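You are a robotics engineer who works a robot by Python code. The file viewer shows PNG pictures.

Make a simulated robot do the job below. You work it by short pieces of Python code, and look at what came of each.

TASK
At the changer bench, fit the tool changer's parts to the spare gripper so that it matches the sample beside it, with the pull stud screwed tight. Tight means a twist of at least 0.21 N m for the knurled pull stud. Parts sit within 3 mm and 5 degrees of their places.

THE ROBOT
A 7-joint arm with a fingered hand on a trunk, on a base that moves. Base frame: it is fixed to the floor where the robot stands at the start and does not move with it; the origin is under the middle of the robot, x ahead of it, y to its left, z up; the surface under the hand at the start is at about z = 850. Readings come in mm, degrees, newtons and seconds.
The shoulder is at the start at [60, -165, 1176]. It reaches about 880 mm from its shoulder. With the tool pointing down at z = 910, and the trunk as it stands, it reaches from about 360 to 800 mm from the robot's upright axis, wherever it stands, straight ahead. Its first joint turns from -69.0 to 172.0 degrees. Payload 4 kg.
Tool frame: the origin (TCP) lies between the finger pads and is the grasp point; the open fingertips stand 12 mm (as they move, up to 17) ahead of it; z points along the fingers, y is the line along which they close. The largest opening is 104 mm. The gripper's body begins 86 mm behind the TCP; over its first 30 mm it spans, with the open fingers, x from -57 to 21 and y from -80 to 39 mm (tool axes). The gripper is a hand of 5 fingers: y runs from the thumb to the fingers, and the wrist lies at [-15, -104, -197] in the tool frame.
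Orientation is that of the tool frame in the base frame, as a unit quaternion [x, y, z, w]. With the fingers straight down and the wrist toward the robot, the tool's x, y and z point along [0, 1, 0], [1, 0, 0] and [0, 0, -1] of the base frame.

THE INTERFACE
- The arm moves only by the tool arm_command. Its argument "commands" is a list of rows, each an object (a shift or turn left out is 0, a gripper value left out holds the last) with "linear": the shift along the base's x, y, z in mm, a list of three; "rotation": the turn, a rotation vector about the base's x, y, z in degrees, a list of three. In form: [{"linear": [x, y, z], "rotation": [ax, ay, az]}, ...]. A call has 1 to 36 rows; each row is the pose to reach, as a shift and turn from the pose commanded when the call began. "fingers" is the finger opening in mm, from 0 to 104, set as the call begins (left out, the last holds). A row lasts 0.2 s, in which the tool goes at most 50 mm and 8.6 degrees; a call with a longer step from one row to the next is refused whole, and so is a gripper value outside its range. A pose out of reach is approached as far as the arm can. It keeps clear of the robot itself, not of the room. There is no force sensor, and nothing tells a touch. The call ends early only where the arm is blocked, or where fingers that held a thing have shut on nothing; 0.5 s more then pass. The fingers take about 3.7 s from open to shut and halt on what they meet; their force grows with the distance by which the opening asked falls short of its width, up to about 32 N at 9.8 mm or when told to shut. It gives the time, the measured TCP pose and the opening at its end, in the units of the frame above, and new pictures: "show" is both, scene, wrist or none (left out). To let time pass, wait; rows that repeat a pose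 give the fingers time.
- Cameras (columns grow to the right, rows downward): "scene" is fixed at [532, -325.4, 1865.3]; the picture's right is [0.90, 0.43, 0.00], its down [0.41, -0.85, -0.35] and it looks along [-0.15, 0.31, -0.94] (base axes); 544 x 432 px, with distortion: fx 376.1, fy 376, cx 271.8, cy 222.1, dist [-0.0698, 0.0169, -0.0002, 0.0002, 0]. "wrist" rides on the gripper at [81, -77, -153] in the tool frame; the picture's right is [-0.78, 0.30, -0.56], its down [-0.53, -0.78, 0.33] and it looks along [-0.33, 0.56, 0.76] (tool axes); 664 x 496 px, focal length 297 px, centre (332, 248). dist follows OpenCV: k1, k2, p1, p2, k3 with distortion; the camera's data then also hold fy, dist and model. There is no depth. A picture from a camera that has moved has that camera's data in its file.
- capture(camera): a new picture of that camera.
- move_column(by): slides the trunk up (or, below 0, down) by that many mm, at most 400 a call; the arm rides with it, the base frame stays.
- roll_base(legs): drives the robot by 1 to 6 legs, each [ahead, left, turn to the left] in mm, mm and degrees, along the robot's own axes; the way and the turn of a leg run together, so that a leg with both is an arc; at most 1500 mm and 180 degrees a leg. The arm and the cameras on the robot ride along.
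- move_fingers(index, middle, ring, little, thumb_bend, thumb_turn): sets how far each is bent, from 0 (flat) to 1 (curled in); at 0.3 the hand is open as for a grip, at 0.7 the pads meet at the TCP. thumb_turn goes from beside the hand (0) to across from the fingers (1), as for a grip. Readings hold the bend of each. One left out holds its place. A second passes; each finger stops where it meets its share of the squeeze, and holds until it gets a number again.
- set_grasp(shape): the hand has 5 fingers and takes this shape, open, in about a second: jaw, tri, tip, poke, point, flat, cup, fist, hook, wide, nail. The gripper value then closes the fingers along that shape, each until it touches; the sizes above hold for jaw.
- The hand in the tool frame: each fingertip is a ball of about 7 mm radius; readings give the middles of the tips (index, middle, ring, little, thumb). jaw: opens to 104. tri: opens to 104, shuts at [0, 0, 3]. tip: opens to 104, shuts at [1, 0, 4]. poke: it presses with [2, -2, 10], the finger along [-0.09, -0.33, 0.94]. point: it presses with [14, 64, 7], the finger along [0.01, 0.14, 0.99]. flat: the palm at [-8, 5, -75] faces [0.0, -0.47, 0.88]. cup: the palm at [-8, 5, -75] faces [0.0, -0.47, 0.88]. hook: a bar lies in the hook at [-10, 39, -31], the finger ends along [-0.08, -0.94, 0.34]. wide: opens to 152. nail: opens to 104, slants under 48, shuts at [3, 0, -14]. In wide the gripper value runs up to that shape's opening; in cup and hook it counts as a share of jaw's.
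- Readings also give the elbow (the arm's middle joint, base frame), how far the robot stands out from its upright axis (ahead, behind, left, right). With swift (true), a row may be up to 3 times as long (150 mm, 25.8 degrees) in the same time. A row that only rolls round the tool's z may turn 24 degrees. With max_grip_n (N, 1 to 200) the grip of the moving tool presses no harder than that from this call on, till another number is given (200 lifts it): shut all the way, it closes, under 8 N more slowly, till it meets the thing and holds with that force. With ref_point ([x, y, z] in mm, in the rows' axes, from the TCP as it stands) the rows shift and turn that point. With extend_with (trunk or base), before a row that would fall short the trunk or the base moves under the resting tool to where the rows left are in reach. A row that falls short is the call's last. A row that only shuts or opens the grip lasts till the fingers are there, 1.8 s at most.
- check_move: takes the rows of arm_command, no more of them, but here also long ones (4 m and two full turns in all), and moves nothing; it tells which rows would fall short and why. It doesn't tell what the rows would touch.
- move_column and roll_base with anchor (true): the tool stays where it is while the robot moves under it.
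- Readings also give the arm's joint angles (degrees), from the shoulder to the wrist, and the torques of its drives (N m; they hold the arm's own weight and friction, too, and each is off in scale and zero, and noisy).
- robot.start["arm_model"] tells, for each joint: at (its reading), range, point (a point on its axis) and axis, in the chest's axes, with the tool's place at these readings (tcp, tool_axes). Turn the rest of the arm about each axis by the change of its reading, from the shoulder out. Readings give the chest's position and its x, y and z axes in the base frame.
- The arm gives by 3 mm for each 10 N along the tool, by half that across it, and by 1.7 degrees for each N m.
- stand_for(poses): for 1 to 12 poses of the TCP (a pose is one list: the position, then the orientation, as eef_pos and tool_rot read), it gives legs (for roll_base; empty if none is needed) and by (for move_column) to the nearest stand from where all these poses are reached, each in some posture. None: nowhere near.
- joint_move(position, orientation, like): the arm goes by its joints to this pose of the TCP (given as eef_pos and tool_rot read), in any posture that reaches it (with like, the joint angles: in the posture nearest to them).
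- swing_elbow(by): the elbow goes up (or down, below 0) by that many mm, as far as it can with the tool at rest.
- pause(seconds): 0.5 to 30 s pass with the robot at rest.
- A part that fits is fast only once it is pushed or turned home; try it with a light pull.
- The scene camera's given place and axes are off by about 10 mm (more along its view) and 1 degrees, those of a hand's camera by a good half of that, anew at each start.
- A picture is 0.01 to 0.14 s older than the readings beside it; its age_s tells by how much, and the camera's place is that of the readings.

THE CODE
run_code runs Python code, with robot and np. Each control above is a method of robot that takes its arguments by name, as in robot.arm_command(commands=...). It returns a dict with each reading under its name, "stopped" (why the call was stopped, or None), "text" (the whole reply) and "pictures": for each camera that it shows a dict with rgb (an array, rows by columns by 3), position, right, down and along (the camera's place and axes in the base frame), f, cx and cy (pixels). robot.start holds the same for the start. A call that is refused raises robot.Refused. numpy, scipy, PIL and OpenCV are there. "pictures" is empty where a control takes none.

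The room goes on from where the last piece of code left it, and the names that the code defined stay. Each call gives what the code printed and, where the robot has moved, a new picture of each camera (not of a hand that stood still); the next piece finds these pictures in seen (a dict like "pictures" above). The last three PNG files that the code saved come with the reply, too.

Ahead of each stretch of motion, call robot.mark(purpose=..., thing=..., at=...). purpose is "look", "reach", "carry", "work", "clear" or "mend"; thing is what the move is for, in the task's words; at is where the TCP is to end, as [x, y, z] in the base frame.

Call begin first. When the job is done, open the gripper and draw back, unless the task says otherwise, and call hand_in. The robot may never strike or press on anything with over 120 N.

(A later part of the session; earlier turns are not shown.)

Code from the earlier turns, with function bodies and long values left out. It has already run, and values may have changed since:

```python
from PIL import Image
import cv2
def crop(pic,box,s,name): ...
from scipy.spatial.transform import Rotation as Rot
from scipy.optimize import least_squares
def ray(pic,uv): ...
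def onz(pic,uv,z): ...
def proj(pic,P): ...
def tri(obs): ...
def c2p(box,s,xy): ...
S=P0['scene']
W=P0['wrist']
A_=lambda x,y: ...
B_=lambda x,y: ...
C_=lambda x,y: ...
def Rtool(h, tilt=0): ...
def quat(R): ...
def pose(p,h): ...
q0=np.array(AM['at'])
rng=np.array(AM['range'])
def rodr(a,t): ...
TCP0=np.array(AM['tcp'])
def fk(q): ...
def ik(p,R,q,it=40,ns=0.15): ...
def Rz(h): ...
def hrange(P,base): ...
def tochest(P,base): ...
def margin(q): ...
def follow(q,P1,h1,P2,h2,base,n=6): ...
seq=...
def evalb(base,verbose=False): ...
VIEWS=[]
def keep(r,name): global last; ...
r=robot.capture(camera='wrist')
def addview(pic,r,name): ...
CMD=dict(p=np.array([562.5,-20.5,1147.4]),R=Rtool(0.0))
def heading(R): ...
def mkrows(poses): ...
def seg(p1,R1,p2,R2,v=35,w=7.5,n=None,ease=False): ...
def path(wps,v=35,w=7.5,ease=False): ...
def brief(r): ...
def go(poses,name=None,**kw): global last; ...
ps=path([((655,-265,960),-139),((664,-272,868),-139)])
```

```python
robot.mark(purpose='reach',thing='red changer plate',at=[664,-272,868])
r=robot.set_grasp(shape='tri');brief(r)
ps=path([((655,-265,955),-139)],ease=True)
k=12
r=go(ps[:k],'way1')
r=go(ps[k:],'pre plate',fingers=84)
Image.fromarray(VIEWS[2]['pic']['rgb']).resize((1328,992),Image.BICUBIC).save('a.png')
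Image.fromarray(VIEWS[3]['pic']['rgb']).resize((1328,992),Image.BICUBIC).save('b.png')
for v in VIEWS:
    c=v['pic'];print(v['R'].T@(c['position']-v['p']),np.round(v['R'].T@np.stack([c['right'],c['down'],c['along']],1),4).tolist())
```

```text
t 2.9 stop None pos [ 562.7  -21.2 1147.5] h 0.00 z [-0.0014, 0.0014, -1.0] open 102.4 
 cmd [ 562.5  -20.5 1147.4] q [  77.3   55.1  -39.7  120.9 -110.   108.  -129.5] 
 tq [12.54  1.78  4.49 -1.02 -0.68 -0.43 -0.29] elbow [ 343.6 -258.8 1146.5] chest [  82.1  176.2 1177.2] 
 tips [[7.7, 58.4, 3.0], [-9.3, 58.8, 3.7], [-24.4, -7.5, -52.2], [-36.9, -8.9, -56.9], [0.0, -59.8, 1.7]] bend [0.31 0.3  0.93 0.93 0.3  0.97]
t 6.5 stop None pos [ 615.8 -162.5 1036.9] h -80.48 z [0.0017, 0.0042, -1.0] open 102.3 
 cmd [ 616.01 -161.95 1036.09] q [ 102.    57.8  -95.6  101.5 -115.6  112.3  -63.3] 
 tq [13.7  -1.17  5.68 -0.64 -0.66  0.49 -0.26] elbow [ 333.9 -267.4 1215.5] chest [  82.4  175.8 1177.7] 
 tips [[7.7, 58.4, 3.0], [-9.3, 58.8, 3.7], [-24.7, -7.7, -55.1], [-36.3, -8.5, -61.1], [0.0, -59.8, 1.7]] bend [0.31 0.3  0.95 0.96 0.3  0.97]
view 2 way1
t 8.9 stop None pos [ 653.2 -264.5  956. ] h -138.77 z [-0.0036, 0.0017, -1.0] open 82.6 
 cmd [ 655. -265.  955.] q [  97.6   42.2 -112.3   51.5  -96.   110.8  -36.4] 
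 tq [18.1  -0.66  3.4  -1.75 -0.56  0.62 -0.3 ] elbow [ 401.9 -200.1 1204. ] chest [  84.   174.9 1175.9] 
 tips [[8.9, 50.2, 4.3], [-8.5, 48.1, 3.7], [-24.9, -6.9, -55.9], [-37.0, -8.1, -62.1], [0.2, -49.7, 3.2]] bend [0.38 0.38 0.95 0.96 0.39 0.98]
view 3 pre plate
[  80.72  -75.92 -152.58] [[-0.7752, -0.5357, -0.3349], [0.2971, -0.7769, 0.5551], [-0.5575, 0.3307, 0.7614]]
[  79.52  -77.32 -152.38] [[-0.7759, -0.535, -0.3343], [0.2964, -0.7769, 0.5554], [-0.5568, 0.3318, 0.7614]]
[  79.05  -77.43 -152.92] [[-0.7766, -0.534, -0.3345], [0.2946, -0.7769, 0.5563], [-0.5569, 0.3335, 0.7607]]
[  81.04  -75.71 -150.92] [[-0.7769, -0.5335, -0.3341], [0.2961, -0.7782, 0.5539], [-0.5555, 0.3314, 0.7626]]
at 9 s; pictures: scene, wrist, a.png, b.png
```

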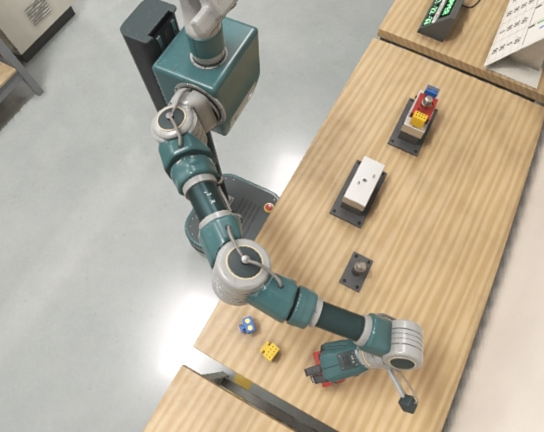

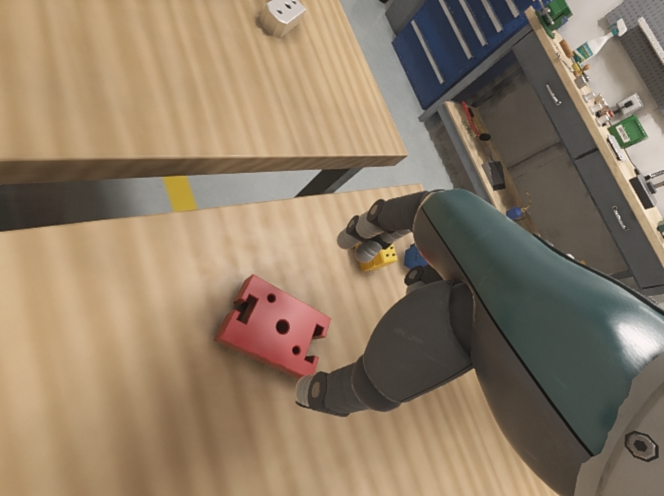

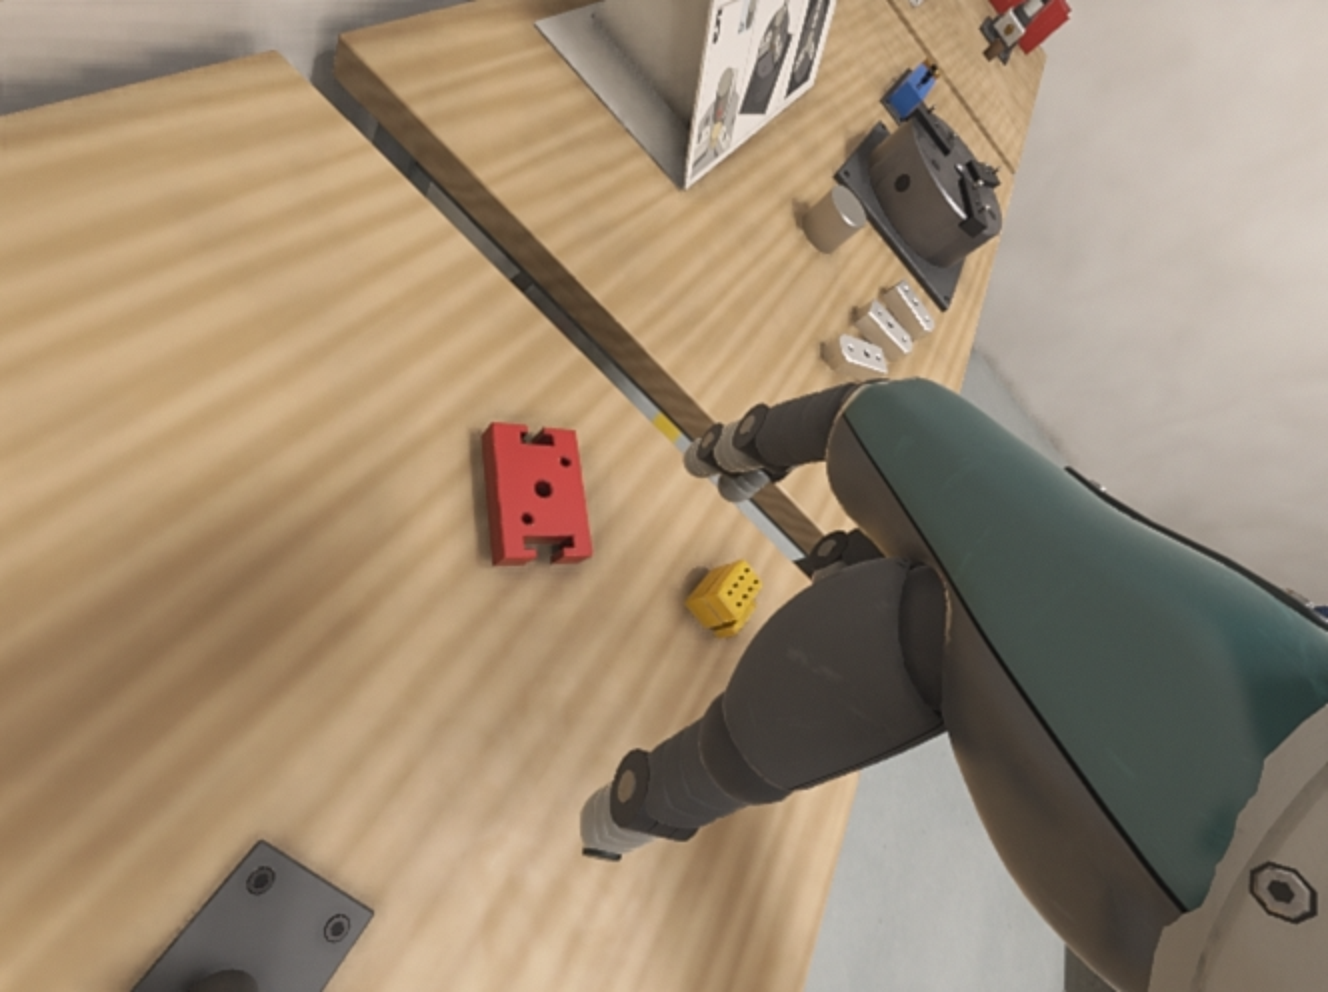

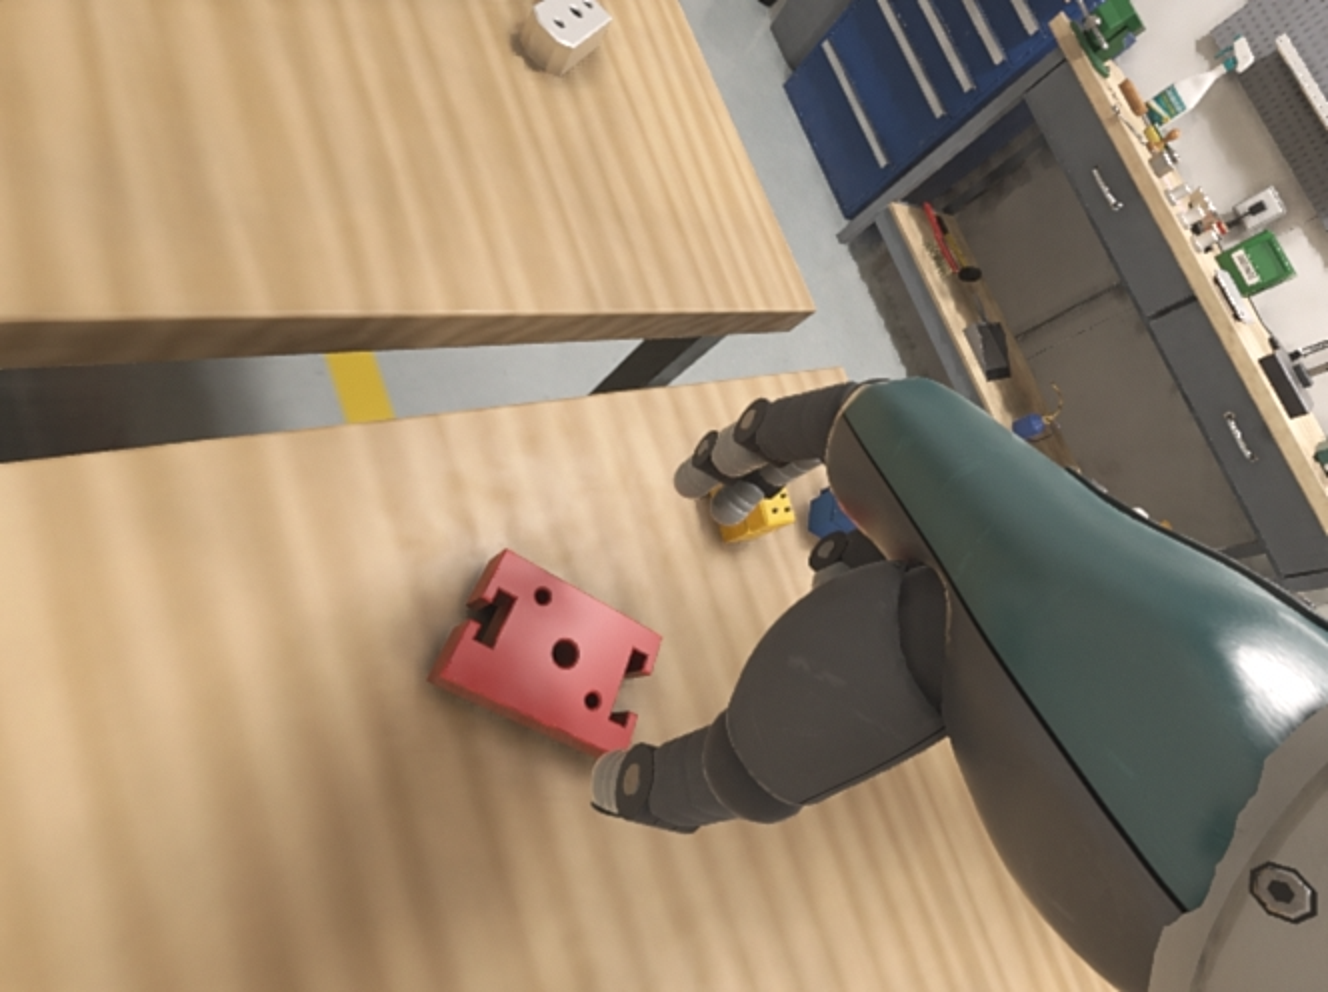

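```python
VIEWS[0]['cp'],VIEWS[0]['cR']=None,None
VIEWS[1]['cp'],VIEWS[1]['cR']=np.array([562.5,-20.5,1147.4]),Rtool(0)
VIEWS[2]['cp'],VIEWS[2]['cR']=ps[k-1]
VIEWS[3]['cp'],VIEWS[3]['cR']=ps[-1]
def addview(pic,r,name):
    VIEWS.append(dict(name=name,pic=pic,p=np.array(r['eef_pos'],float),R=Rot.from_quat(r['tool_rot']).as_matrix(),r={k:v for k,v in r.items() if k!='pictures'},cp=CMD['p'].copy(),cR=CMD['R'].copy()))
    print('view',len(VIEWS)-1,name)
for v in VIEWS[1:]:
    c=v['pic'];print(v['cR'].T@(c['position']-v['cp']),np.round(v['cR'].T@np.stack([c['right'],c['down'],c['along']],1),4).tolist())
print({a:np.array(b).tolist() for a,b in seen['wrist'].items() if a!='rgb'})
print({a:np.array(b).tolist() for a,b in VIEWS[3]['pic'].items() if a!='rgb'})
g=lambda im:cv2.cvtColor(im,cv2.COLOR_RGB2GRAY).astype(np.float32)
print(cv2.phaseCorrelate(g(seen['wrist']['rgb'])[260:370,200:335],g(VIEWS[3]['pic']['rgb'])[260:370,200:335]))
crop(VIEWS[3]['pic'],(205,262,340,385),8,'a.png')
crop(VIEWS[2]['pic'],(230,200,390,325),8,'b.png')
crop(VIEWS[1]['pic'],(175,250,280,340),10,'c.png')
```

```text
[  79.3  -77.1 -152.6] [[-0.7767, -0.5345, -0.3332], [0.2972, -0.7774, 0.5543], [-0.5553, 0.3315, 0.7627]]
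[  78.48  -76.25 -154.21] [[-0.7782, -0.5324, -0.3333], [0.2959, -0.7788, 0.553], [-0.554, 0.3318, 0.7636]]
[  79.73  -75.25 -151.5 ] [[-0.7737, -0.5378, -0.3347], [0.2982, -0.7756, 0.5565], [-0.5588, 0.3307, 0.7605]]
{'position': [764.1, -275.8, 1106.5], 'right': [-0.7327, 0.3883, 0.5588], 'down': [0.2325, 0.9147, -0.3307], 'along': [-0.6396, -0.1125, -0.7605], 'f': 296.8, 'cx': 332.0, 'cy': 248.0, 'age_s': 0.082}
{'position': [764.1, -275.8, 1106.5], 'right': [-0.7327, 0.3883, 0.5588], 'down': [0.2325, 0.9147, -0.3307], 'along': [-0.6396, -0.1125, -0.7605], 'f': 296.8, 'cx': 332.0, 'cy': 248.0, 'age_s': 0.082}
((0.4837489885526054, -0.012753033000116432), 0.9586862578215423)
at 9 s; pictures: a.png, b.png, c.png
```

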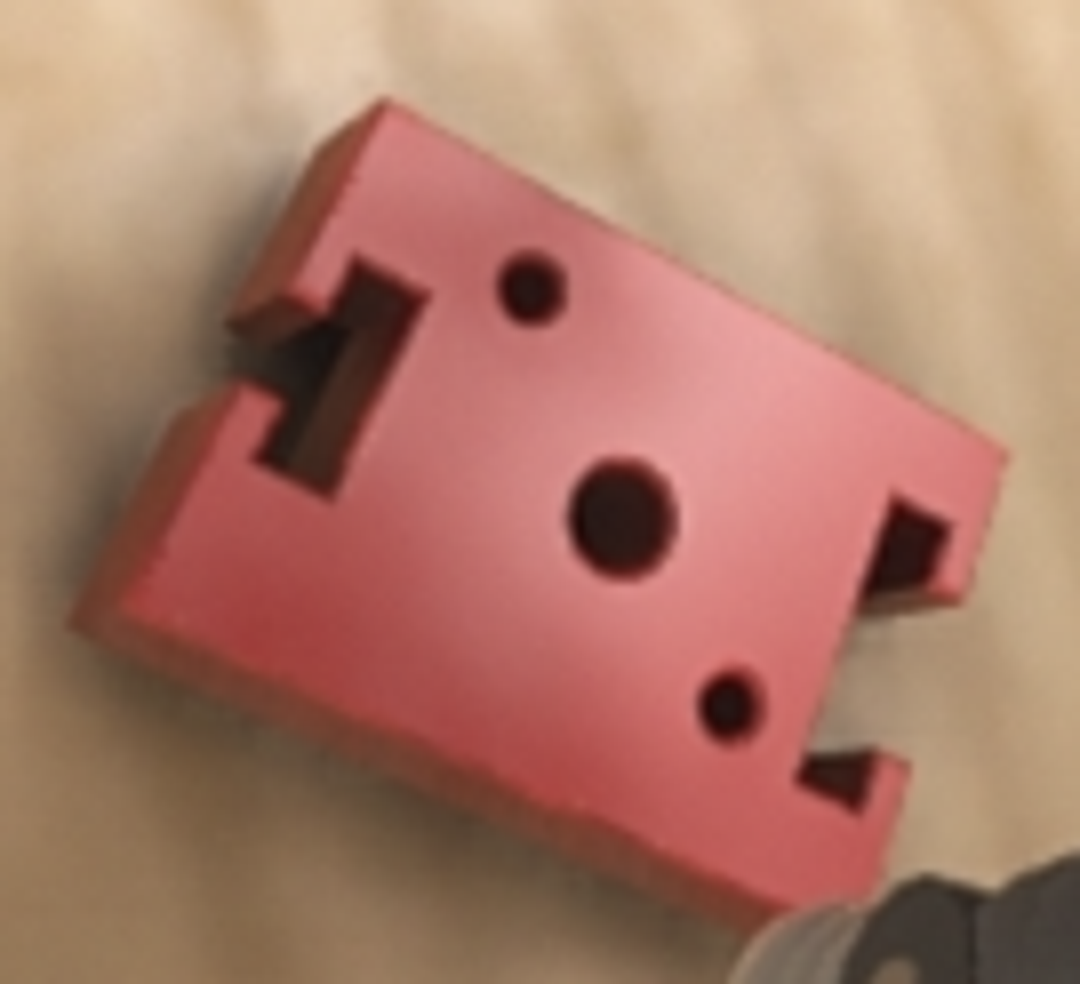

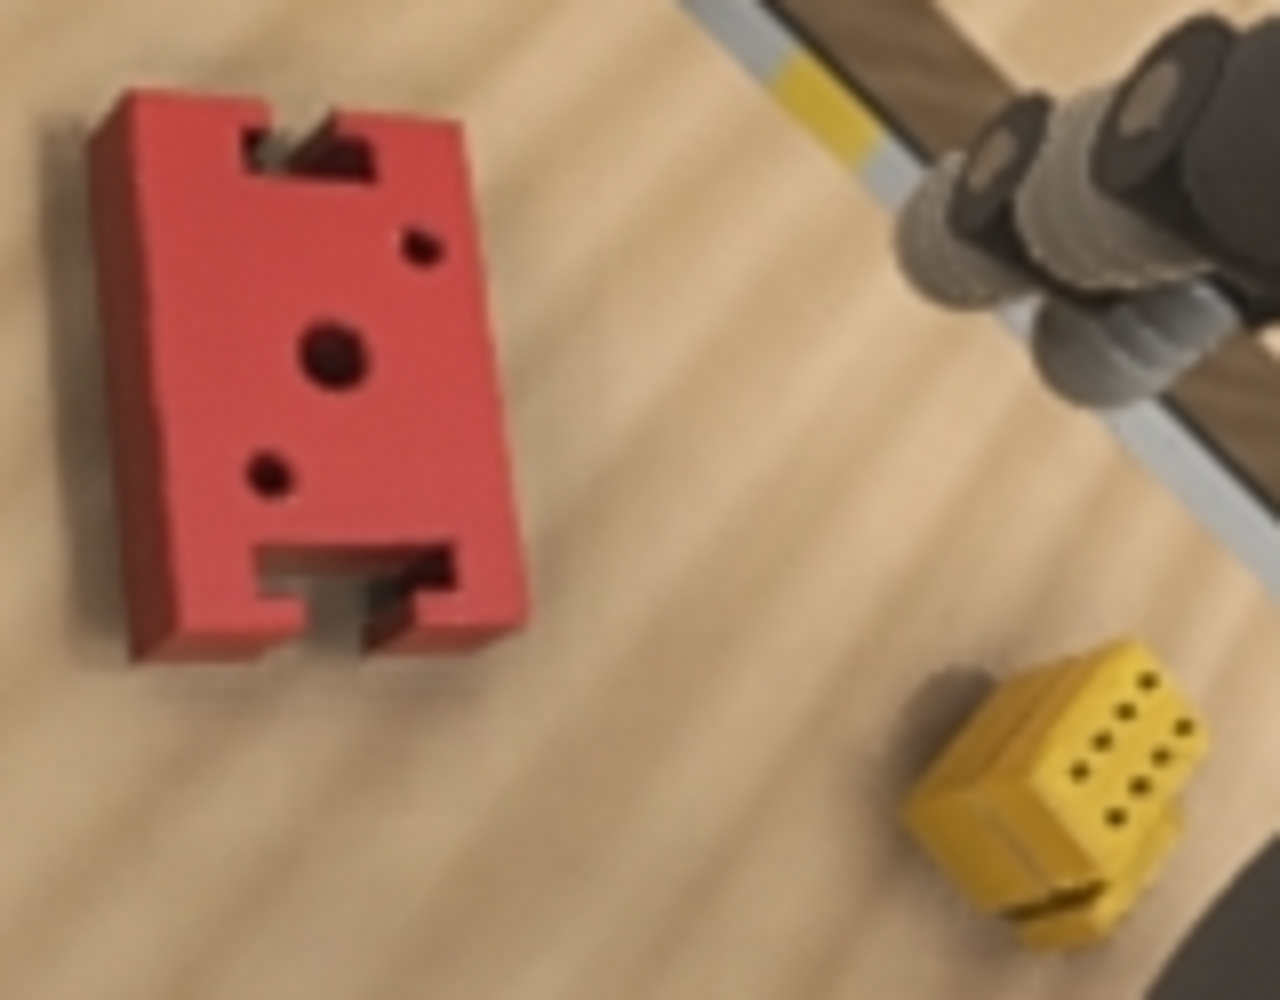

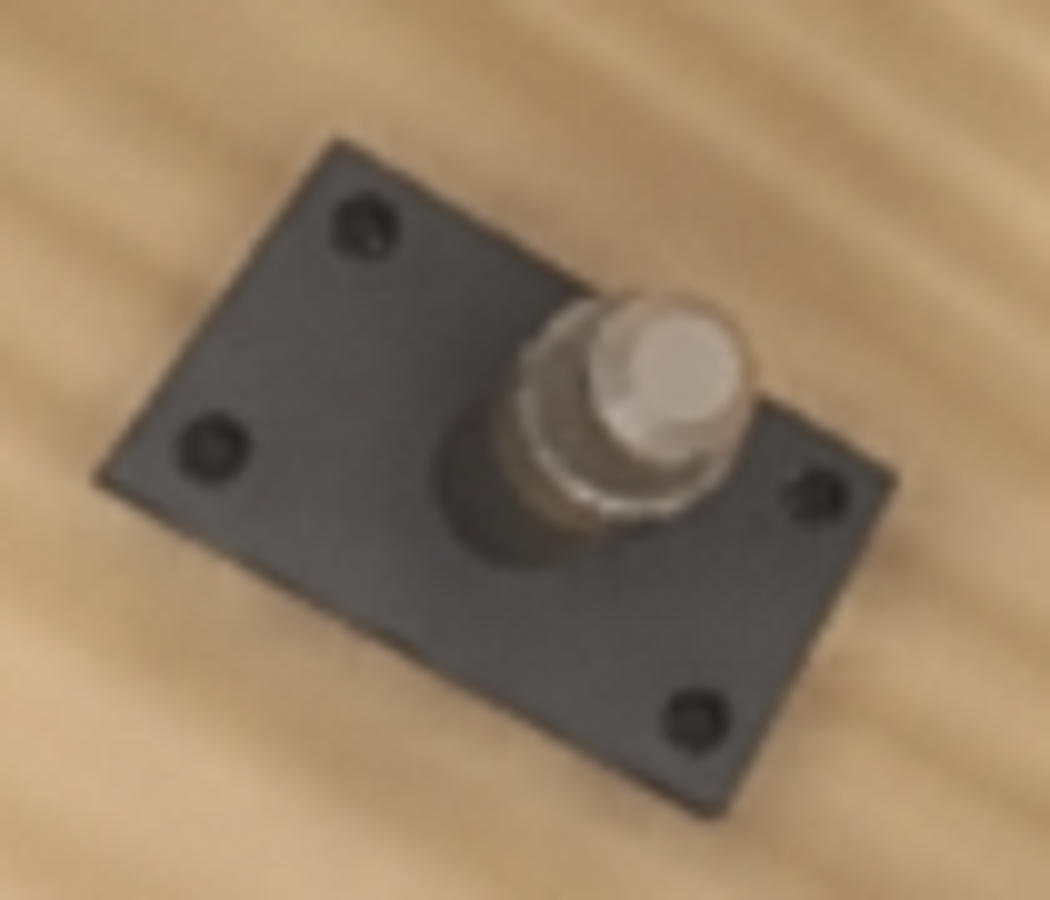

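```python
OBS={}  # name -> {view: (uv,sigma)}
def ob(view,box,s,d,sig=0.3):
    for n,xy in d.items(): OBS.setdefault(n,{})[view]=(np.array(c2p(box,s,xy)),sig)
ob('S',(225,240),6,dict(pc=(623,759),ph1=(638,705),ph2=(599,819),b1=(134,486),b2=(150,526),s_nl=(787,96),s_fl=(863,132),s_nr=(716,243),s_fr=(794,281)),0.3)
ob('S',(225,240),6,dict(pA=(591,882),pB=(722,843),pC=(657,641),pD=(531,679)),0.5)
ob(0,(200,225),6,dict(pc=(614,222),ph1=(546,192),ph2=(686,267),b1=(235,1082),b2=(315,1038),y1=(525,705),y4=(597,765),y5=(502,740),y8=(576,801)),.2)
ob(0,(200,225),6,dict(pC=(460,152),pB=(705,117),pA=(756,289),pD=(510,345)),.4)
ob(0,(80,135),8,dict(s_fl=(345,211),s_nl=(181,347),s_fr=(762,485),s_nr=(629,626)),.3)
ob(1,(175,250),10,dict(s_fl=(365,226),s_nl=(213,447),s_fr=(817,495),s_nr=(696,719)),.25)
ob(2,(230,200),8,dict(pc=(334,356),ph1=(271,475),ph2=(422,247),y1=(1079,771),y4=(1148,681),y5=(1116,818),y8=(1184,727)),.2)
ob(2,(230,200),8,dict(pB=(132,89),pA=(462,121),pD=(529,623),pC=(180,629)),.4)
ob(2,(0,0),2,dict(s_fr=(260.5,880),s_nr=(336.5,929)),.5)
ob(3,(205,262),8,dict(pc=(623,518),ph1=(731,705),ph2=(532,289)),.2)
ob(3,(205,262),8,dict(pA=(388,98),pD=(1009,454),pB=(120,610)),.4)
crop(VIEWS[0]['pic'],(400,375,530,496),8,'a.png')
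crop(VIEWS[2]['pic'],(395,80,485,195),9,'b.png')
im=Image.new('RGB',(1400,900))
im.paste(crop(VIEWS[3]['pic'],(250,0,320,45),8,'c.png'),(0,0))
im.paste(crop(VIEWS[2]['pic'],(115,415,195,480),8,'c.png'),(0,370))
im.paste(crop(VIEWS[1]['pic'],(335,425,390,480),8,'c.png'),(700,0))
im.paste(crop(VIEWS[1]['pic'],(40,260,130,350),5,'c.png'),(700,450));im.save('c.png')
```

```text
at 9 s; pictures: a.png, b.png, c.png
```

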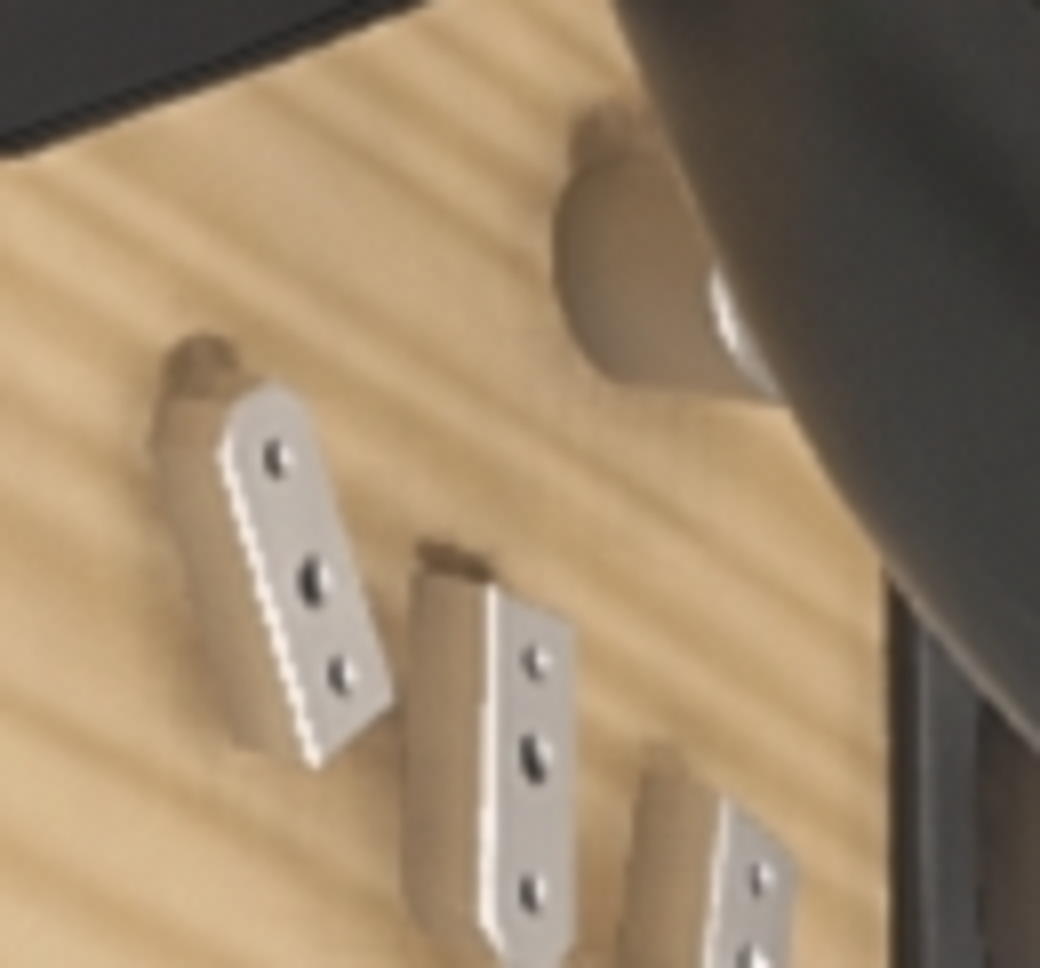

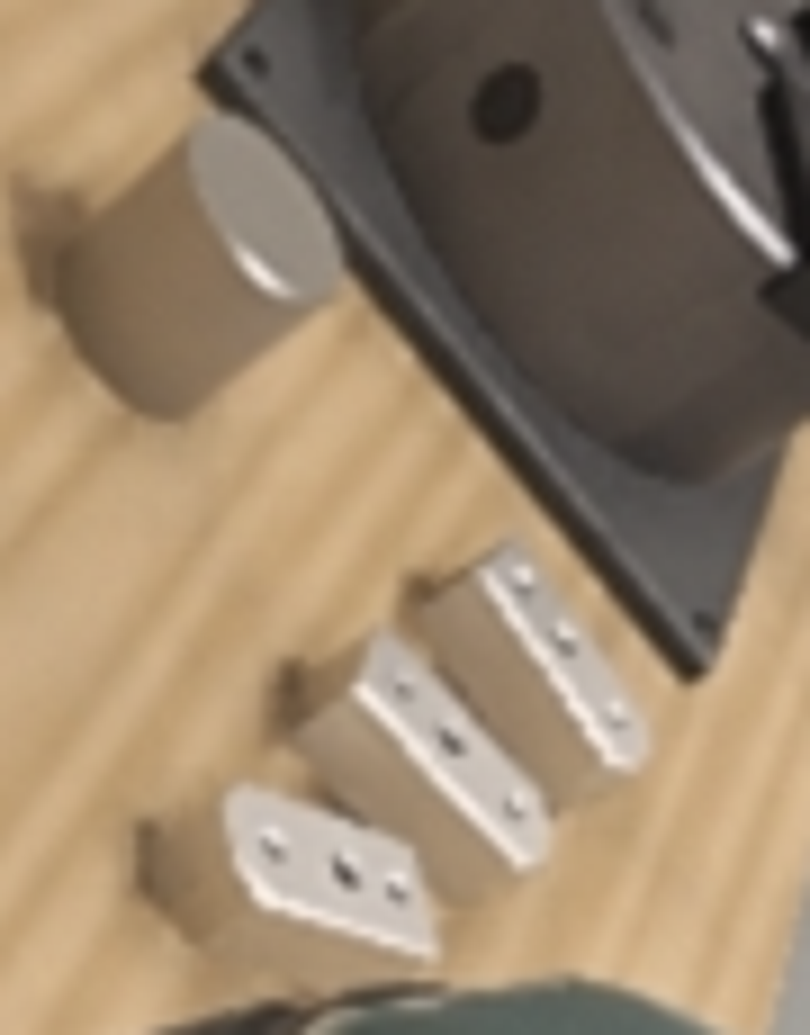

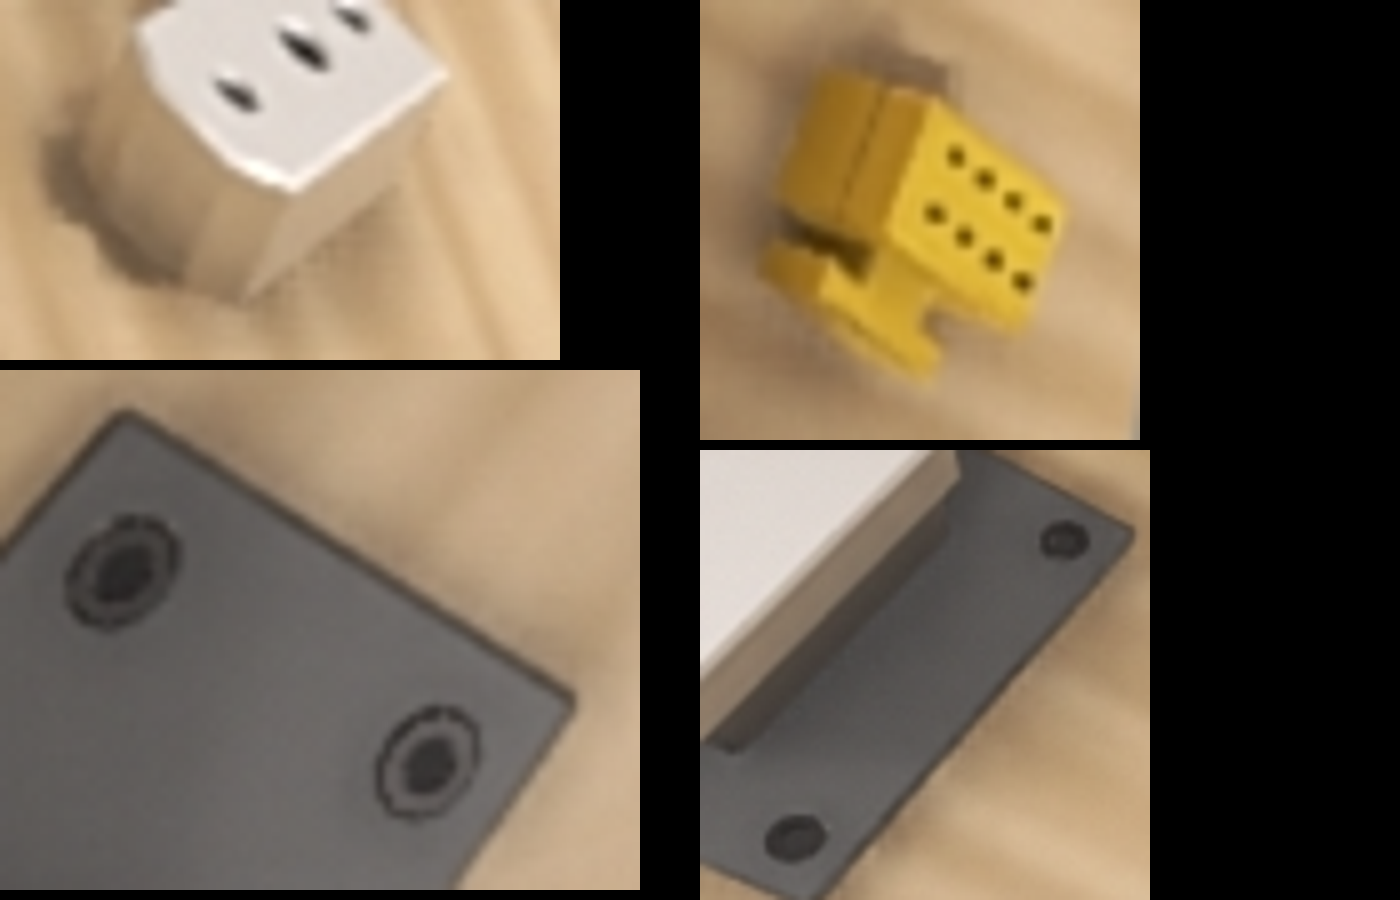

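```python
ob(0,(400,375),8,dict(j1=(280,458),j2=(317,581),j3=(344,676),j4=(536,759)),.4)
ob(2,(395,80),9,dict(j1=(273,842),j2=(347,869),j3=(397,885),j4=(452,738)),.4)
ob(3,(250,0),8,dict(j1=(238,96),j2=(304,50),j3=(352,19)),.3)
ob(2,(115,415),8,dict(s_fr=(123,572-370),s_nr=(429,764-370)),.3)
ob(1,(335,425),8,dict(y1=(256,157),y4=(343,223),y5=(235,214),y8=(323,282)),.2)
ob(1,(40,260),5,dict(g_fr=(365,90),g_nr=(95,388)),.3)
ob('S',(320,70),7,dict(g_fr=(275,1071),g_nr=(99,987)),.3)
MC0=np.array([80.2,-76.5,-152.4]); MR0=Rot.from_matrix(np.mean([v['R'].T@np.stack([v['pic']['right'],v['pic']['down'],v['pic']['along']],1) for v in VIEWS],0)).as_matrix()
def camR(c): return Rot.from_matrix(np.stack([c['right'],c['down'],c['along']],1)).as_matrix()
def rv(x): return Rot.from_rotvec(x,degrees=True).as_matrix()
def lg(R): return Rot.from_matrix(R).as_rotvec(degrees=True)
def mkcam(c,p,R):
    d=dict(c);d['position']=p;d['right'],d['down'],d['along']=R.T;return d
def prior(v):
    Rc=camR(v['pic'])@MR0.T;pc=v['pic']['position']-Rc@MC0
    Rm=rv(.5*lg(Rc@v['R'].T))@v['R']
    return .5*(pc+v['p']),Rm
PLANES=[['pc','ph1','ph2','pA','pB','pC','pD'],['s_fl','s_nl','s_fr','s_nr'],['y1','y4','y5','y8'],['b1','b2'],['g_fr','g_nr'],['j1','j2','j3','j4']]
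CAL=dict(mc=MC0.copy(),mR=MR0.copy())
def BA(sp=0.5,sr=0.1,verbose=True,extra=None):
    names=[n for n in OBS if len(OBS[n])>1]
    vs=sorted({v for n in names for v in OBS[n] if v!='S'})
    pri={i:prior(VIEWS[i]) for i in vs}
    X0=np.array([tri([(S if v=='S' else VIEWS[v]['pic'],o[0]) for v,o in OBS[n].items()])[0] for n in names])
    byv={v:[(k,)+OBS[n][v] for k,n in enumerate(names) if v in OBS[n]] for v in vs+['S']}
    byv={v:(np.array([a[0] for a in l]),np.array([a[1] for a in l]),np.array([a[2] for a in l])) for v,l in byv.items()}
    nv=len(vs)
    def unpack(x):
        mc=MC0+x[:3];mR=rv(x[3:6])@MR0
        cams={'S':mkcam(S,S['position']+x[6:9],rv(x[9:12])@camR(S))};T={}
        for k,i in enumerate(vs):
            d=x[12+6*k:18+6*k];p=pri[i][0]+d[:3];R=rv(d[3:])@pri[i][1];T[i]=(p,R)
            cams[i]=mkcam(VIEWS[i]['pic'],p+R@mc,R@mR)
        return mc,mR,cams,T,x[12+6*nv:].reshape(-1,3)
    def f(x):
        mc,mR,cams,T,X=unpack(x)
        r=[x[:3]/5,x[3:6]/.6,x[6:9]/12,x[9:12]/1,(x[12:12+6*nv].reshape(-1,6)/[sp,sp,sp,sr,sr,sr]).ravel()]
        for v,(ix,uv,sg) in byv.items(): r.append(((proj(cams[v],X[ix])-uv)/sg[:,None]).ravel())
        for pl in PLANES:
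            z=np.array([X[names.index(n),2] for n in pl if n in names])
            if len(z)>1: r.append((z-z.mean())/.15)
        if extra: r.append(extra(mc,mR))
        return np.concatenate(r)
    s=least_squares(f,np.r_[np.zeros(12+6*nv),X0.ravel()],loss='soft_l1',f_scale=2,x_scale='jac')
    mc,mR,cams,T,X=unpack(s.x);sd=np.sqrt(np.diag(np.linalg.inv(s.jac.T@s.jac)))
    CAL.update(mc=mc,mR=mR,cams=cams,T=T,X=dict(zip(names,X)))
    if verbose:
        print('cost',s.cost,'dof',len(s.fun)-len(s.x));print('mount',s.x[:6],sd[:6]);print('scene',s.x[6:12],sd[6:12])
        for k,i in enumerate(vs): print(i,s.x[12+6*k:18+6*k])
        for k,n in enumerate(names): print(n,X[k],sd[12+6*nv+3*k:][:3],{v:np.round(proj(cams[v],X[k])[0]-o[0],1).tolist() for v,o in OBS[n].items() if np.abs(proj(cams[v],X[k])[0]-o[0]).max()>.45})
BA()
```

```text
cost 15.052841980515328 dof 98
mount [ 2.91  0.82 -0.63  0.11 -0.03  0.32] [1.24 1.12 4.67 0.13 0.11 0.26]
scene [-1.46 14.64 -3.59  0.03  0.55  0.66] [9.18 8.52 5.75 0.49 0.53 0.27]
0 [ 0.05 -0.03  0.18  0.   -0.05 -0.05]
1 [-0.02  0.04 -0.13  0.02  0.01  0.07]
2 [-0.06  0.03 -0.16  0.06  0.04 -0.1 ]
3 [ 0.03 -0.07  0.12 -0.01  0.01  0.06]
pc [ 653.46 -261.35  876.37] [0.64 0.63 4.89] {}
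ph1 [ 649.91 -239.27  876.36] [0.61 0.6  4.89] {}
ph2 [ 653.5  -286.86  876.38] [0.67 0.67 4.89] {}
b1 [ 423.46 -253.15  895.79] [0.65 1.   5.32] {}
b2 [ 436.21 -265.43  895.79] [0.65 1.03 5.32] {}
s_nl [607.48  36.6  860.6 ] [1.28 0.93 4.95] {}
s_fl [645.42  35.24 860.61] [1.33 0.98 4.95] {}
s_nr [604.55 -41.25 860.61] [0.99 0.75 4.95] {}
s_fr [642.61 -42.65 860.6 ] [1.03 0.82 4.95] {}
pA [ 660.69 -310.71  876.33] [0.77 0.78 4.89] {}
pB [ 702.28 -273.77  876.32] [0.81 0.85 4.89] {0: [-0.2, -0.5], 2: [-0.6, -0.2]}
pC [ 646.57 -212.05  876.33] [0.7  0.68 4.89] {}
pD [ 605.23 -248.41  876.27] [0.61 0.55 4.89] {}
y1 [ 517.51 -282.97  893.63] [0.55 0.51 4.87] {}
y4 [ 512.72 -306.46  893.66] [0.61 0.57 4.87] {}
y5 [ 507.73 -280.74  893.66] [0.55 0.52 4.87] {}
y8 [ 502.78 -304.32  893.69] [0.61 0.58 4.87] {}
j1 [ 498.33 -624.92  879.18] [1.89 1.95 5.01] {}
j2 [ 478.03 -640.95  879.17] [1.97 2.04 5.01] {}
j3 [ 462.79 -652.71  879.17] [2.03 2.12 5.01] {}
j4 [ 463.15 -721.62  879.17] [2.34 2.62 5.01] {}
g_fr [579.22 129.66 862.32] [1.76 1.35 6.08] {}
g_nr [500.79 132.5  862.32] [1.61 1.36 6.08] {}
at 9 s; pictures: none, as the robot has not moved
```

```python
from PIL import ImageDraw
def toolcam(i,mc=None,mR=None): return mkcam(VIEWS[i]['pic'],CAL['mc'] if mc is None else mc,CAL['mR'] if mR is None else mR)
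def wcam(i):
    if i in CAL['cams']: return CAL['cams'][i]
    p,R=prior(VIEWS[i]);return mkcam(VIEWS[i]['pic'],p+R@CAL['mc'],R@CAL['mR'])
def ballpts(c,P,r,n=40):
    d=P-c['position'];L=np.linalg.norm(d);d=d/L;a=np.cross(d,c['down']);a/=np.linalg.norm(a);b=np.cross(d,a)
    t=np.linspace(0,2*np.pi,n+1);return P-d*r*r/L+r*np.sqrt(1-r*r/L/L)*(np.outer(np.cos(t),a)+np.outer(np.sin(t),b))
def over(c,box,s,lines,name=None,col=(0,255,0)):
    im=Image.fromarray(c['rgb']).crop(box);im=im.resize((im.width*s,im.height*s),Image.BICUBIC);d=ImageDraw.Draw(im)
    for L in lines:
        cc=col
        if isinstance(L,tuple): L,cc=L
        uv=(proj(c,np.array(L,float))-box[:2]+.5)*s-.5
        if len(uv)==1: d.ellipse([uv[0,0]-2,uv[0,1]-2,uv[0,0]+2,uv[0,1]+2],fill=cc)
        else: d.line([tuple(p) for p in uv],fill=cc,width=1)
    if name: im.save(name)
    return im
def tile(ims,name,cols=2):
    w=max(i.width for i in ims);h=max(i.height for i in ims);rows=(len(ims)+cols-1)//cols
    im=Image.new('RGB',(w*cols,h*rows))
    for k,i in enumerate(ims): im.paste(i,(k%cols*w,k//cols*h))
    im.save(name)
ims=[]
for i in (2,3):
    c=toolcam(i);tips=np.array(VIEWS[i]['r']['fingertips'])
    L=[ballpts(c,t,7) for t in tips[[0,1,4]]]
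    ims+=[over(c,(332,212,392,267),10,L),over(c,(282,372,342,435),10,L)]
tile(ims,'a.png')
X=CAL['X'];print([np.linalg.norm(X[a]-X[b]) for a,b in [('pA','pB'),('pB','pC'),('pC','pD'),('pD','pA'),('s_nl','s_nr'),('s_nl','s_fl'),('g_fr','g_nr')]])
def onvert(c,uv,P):
    o,v=ray(c,uv);t=(P[:2]-o[:2])@v[:2]/(v[:2]@v[:2]);Q=o+t*v;return Q[2],np.linalg.norm(Q[:2]-P[:2])
print(onvert(wcam(2),c2p((230,200),8,(131,661)),X['pC']),onvert(wcam(2),c2p((230,200),8,(87,143)),X['pB']),onvert(wcam(3),c2p((205,262),8,(66,628)),X['pB']),onvert(wcam(0),C_(482,362),X['pD']))
```

```text
[np.float64(55.629766420426925), np.float64(83.13934840731744), np.float64(55.05031489307625), np.float64(83.39962130558874), np.float64(77.8970172540119), np.float64(37.96104881486231), np.float64(78.47862558386177)]
(np.float64(855.9822850347605), np.float64(0.40904462622578697)) (np.float64(856.4131823892292), np.float64(0.34560611154351145)) (np.float64(856.0860484761822), np.float64(0.029755883767295953)) (np.float64(856.4301577327292), np.float64(0.3799810706841411))
at 9 s; pictures: a.png
```

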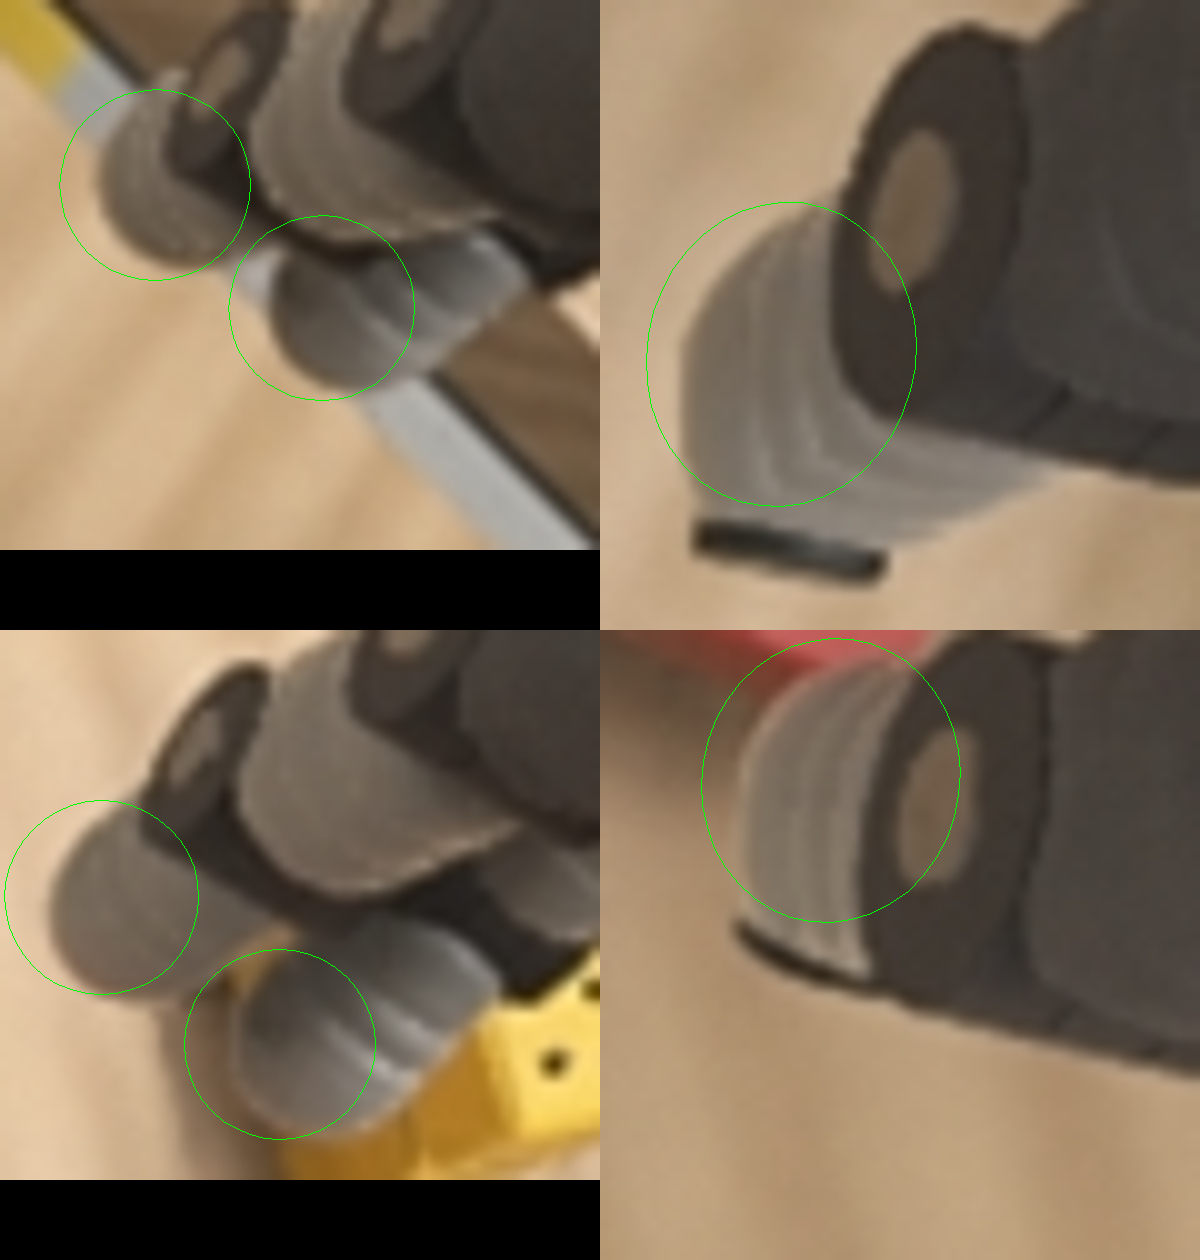

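```python
SIL=[(2,0,(332,212),[(98,180),(108,130),(115,228),(150,258),(190,268)]),(2,1,(332,212),[(270,305),(282,350),(315,380),(360,391),(280,265)]),
(3,0,(332,212),[(50,280),(68,220),(65,330),(100,364),(140,376)]),(3,1,(332,212),[(231,410),(248,355),(250,470),(290,499),(325,506)]),
(2,4,(282,372),[(82,370),(95,305),(130,255)]),(3,4,(282,372),[(139,150),(160,90),(215,45)])]
def extra(mc,mR):
    r=[]
    for i,f,box,ps_ in SIL:
        c=toolcam(i,mc,mR);P=np.array(VIEWS[i]['r']['fingertips'][f])
        for xy in ps_:
            uv=c2p(box,10,xy);v=mR@np.array([(uv[0]-332)/296.8,(uv[1]-248)/296.8,1]);v/=np.linalg.norm(v)
            r.append((np.linalg.norm(np.cross(P-mc,v))-7)/2.0)
    return np.array(r)
BA(extra=extra,verbose=False);print(CAL['mc'],extra(CAL['mc'],CAL['mR'])*2)
X=CAL['X'];print({k:X[k] for k in ['pc','s_nl','y1']})
u=X['pB']-X['pC']+X['pA']-X['pD'];hp=np.degrees(np.arctan2(u[1],u[0]));print(hp)
print([Rz(-hp)@(X[k]-X['pc']) for k in ['ph1','ph2','pA','pB','pC','pD']])
PG=np.r_[X['pc'][:2],868.]
robot.mark(purpose='reach',thing='red changer plate',at=PG.tolist())
r=go(path([(PG+[0,0,30],hp-90,25),(PG,hp-90,12)]),'at plate')
```

```text
[  84.06  -75.77 -149.46] [-0.24 -0.27 -0.14 -0.06  0.02 -0.42 -0.06  0.05  0.11 -0.74 -0.5  -1.45  0.46  1.26  1.67 -0.77 -0.91 -0.13  0.25  0.52  0.4   0.35  0.11  0.29  0.02 -0.67]
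{'pc': array([ 653.75, -261.6 ,  872.22]), 's_nl': array([607.99,  36.97, 856.22]), 'y1': array([ 517.48, -283.08,  889.58])}
-48.190592449112536
[array([-18.86,  12.12,  -0.01]), array([ 19.07, -17.05,   0.01]), array([ 41.69, -27.64,  -0.03]), array([41.95, 28.14, -0.05]), array([-41.4 ,  27.84,  -0.04]), array([-41.94, -27.35,  -0.09])]
t 10.6 stop None pos [ 653.  -261.4  868.2] h -138.26 z [-0.0055, 0.0025, -1.0] open 82.6 
 cmd [ 653.75 -261.6   868.  ] q [  88.4   40.2 -112.2   48.4  -96.1  102.8  -34.6] 
 tq [18.62  0.84  2.85 -1.76 -0.53  0.73 -0.21] elbow [ 411.4 -190.7 1162.8] chest [  84.2  174.9 1175.9] 
 tips [[8.9, 50.2, 4.3], [-8.5, 48.1, 3.7], [-24.9, -6.9, -55.9], [-37.0, -8.1, -62.1], [0.2, -49.7, 3.2]] bend [0.38 0.38 0.95 0.96 0.39 0.98]
view 4 at plate
at 11 s; pictures: scene, wrist
```

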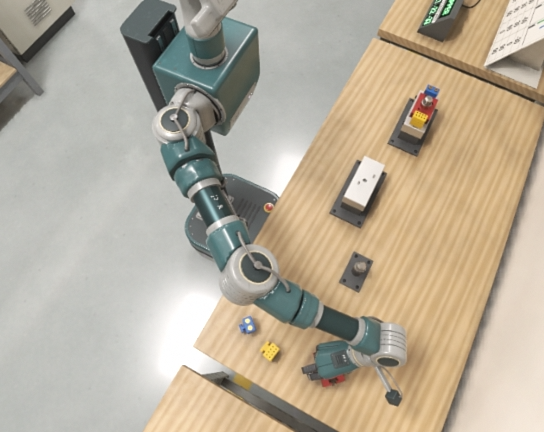

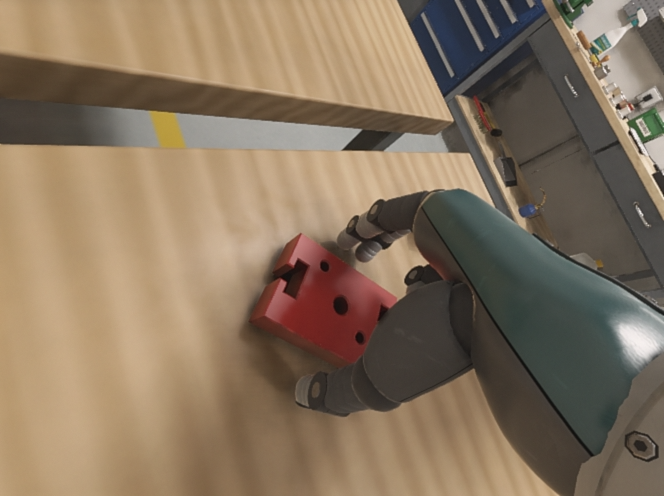

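```python
def hold(n=1): return [(CMD['p'].copy(),CMD['R'].copy())]*n
r=go(hold(1),'plate gripped',fingers=40,max_grip_n=20)
X=CAL['X']
L=[[X[k] for k in ['pA','pB','pC','pD','pA']],[X['pc']],[X['ph1']],[X['ph2']]]
over(wcam(4),(240,220,410,390),6,L,'a.png');over(wcam(5),(240,220,410,390),6,L,'b.png')
```

```text
t 12.1 stop None pos [ 652.9 -261.6  868.2] h -138.26 z [-0.0055, 0.0025, -1.0] open 48.3 
 cmd [ 653.75 -261.6   868.  ] q [  88.5   40.3 -112.2   48.5  -96.1  102.8  -34.6] 
 tq [18.62  1.34  3.1  -1.81 -0.63  0.7  -0.28] elbow [ 411.4 -190.2 1161.6] chest [  84.2  174.9 1175.9] 
 tips [[9.7, 32.6, 4.1], [-8.2, 33.3, 3.5], [-25.4, -6.3, -61.1], [-36.6, -7.3, -66.9], [0.1, -33.4, 3.1]] bend [0.5  0.5  0.99 1.   0.55 1.  ]
view 5 plate gripped
at 12 s; pictures: scene, wrist, a.png, b.png
```

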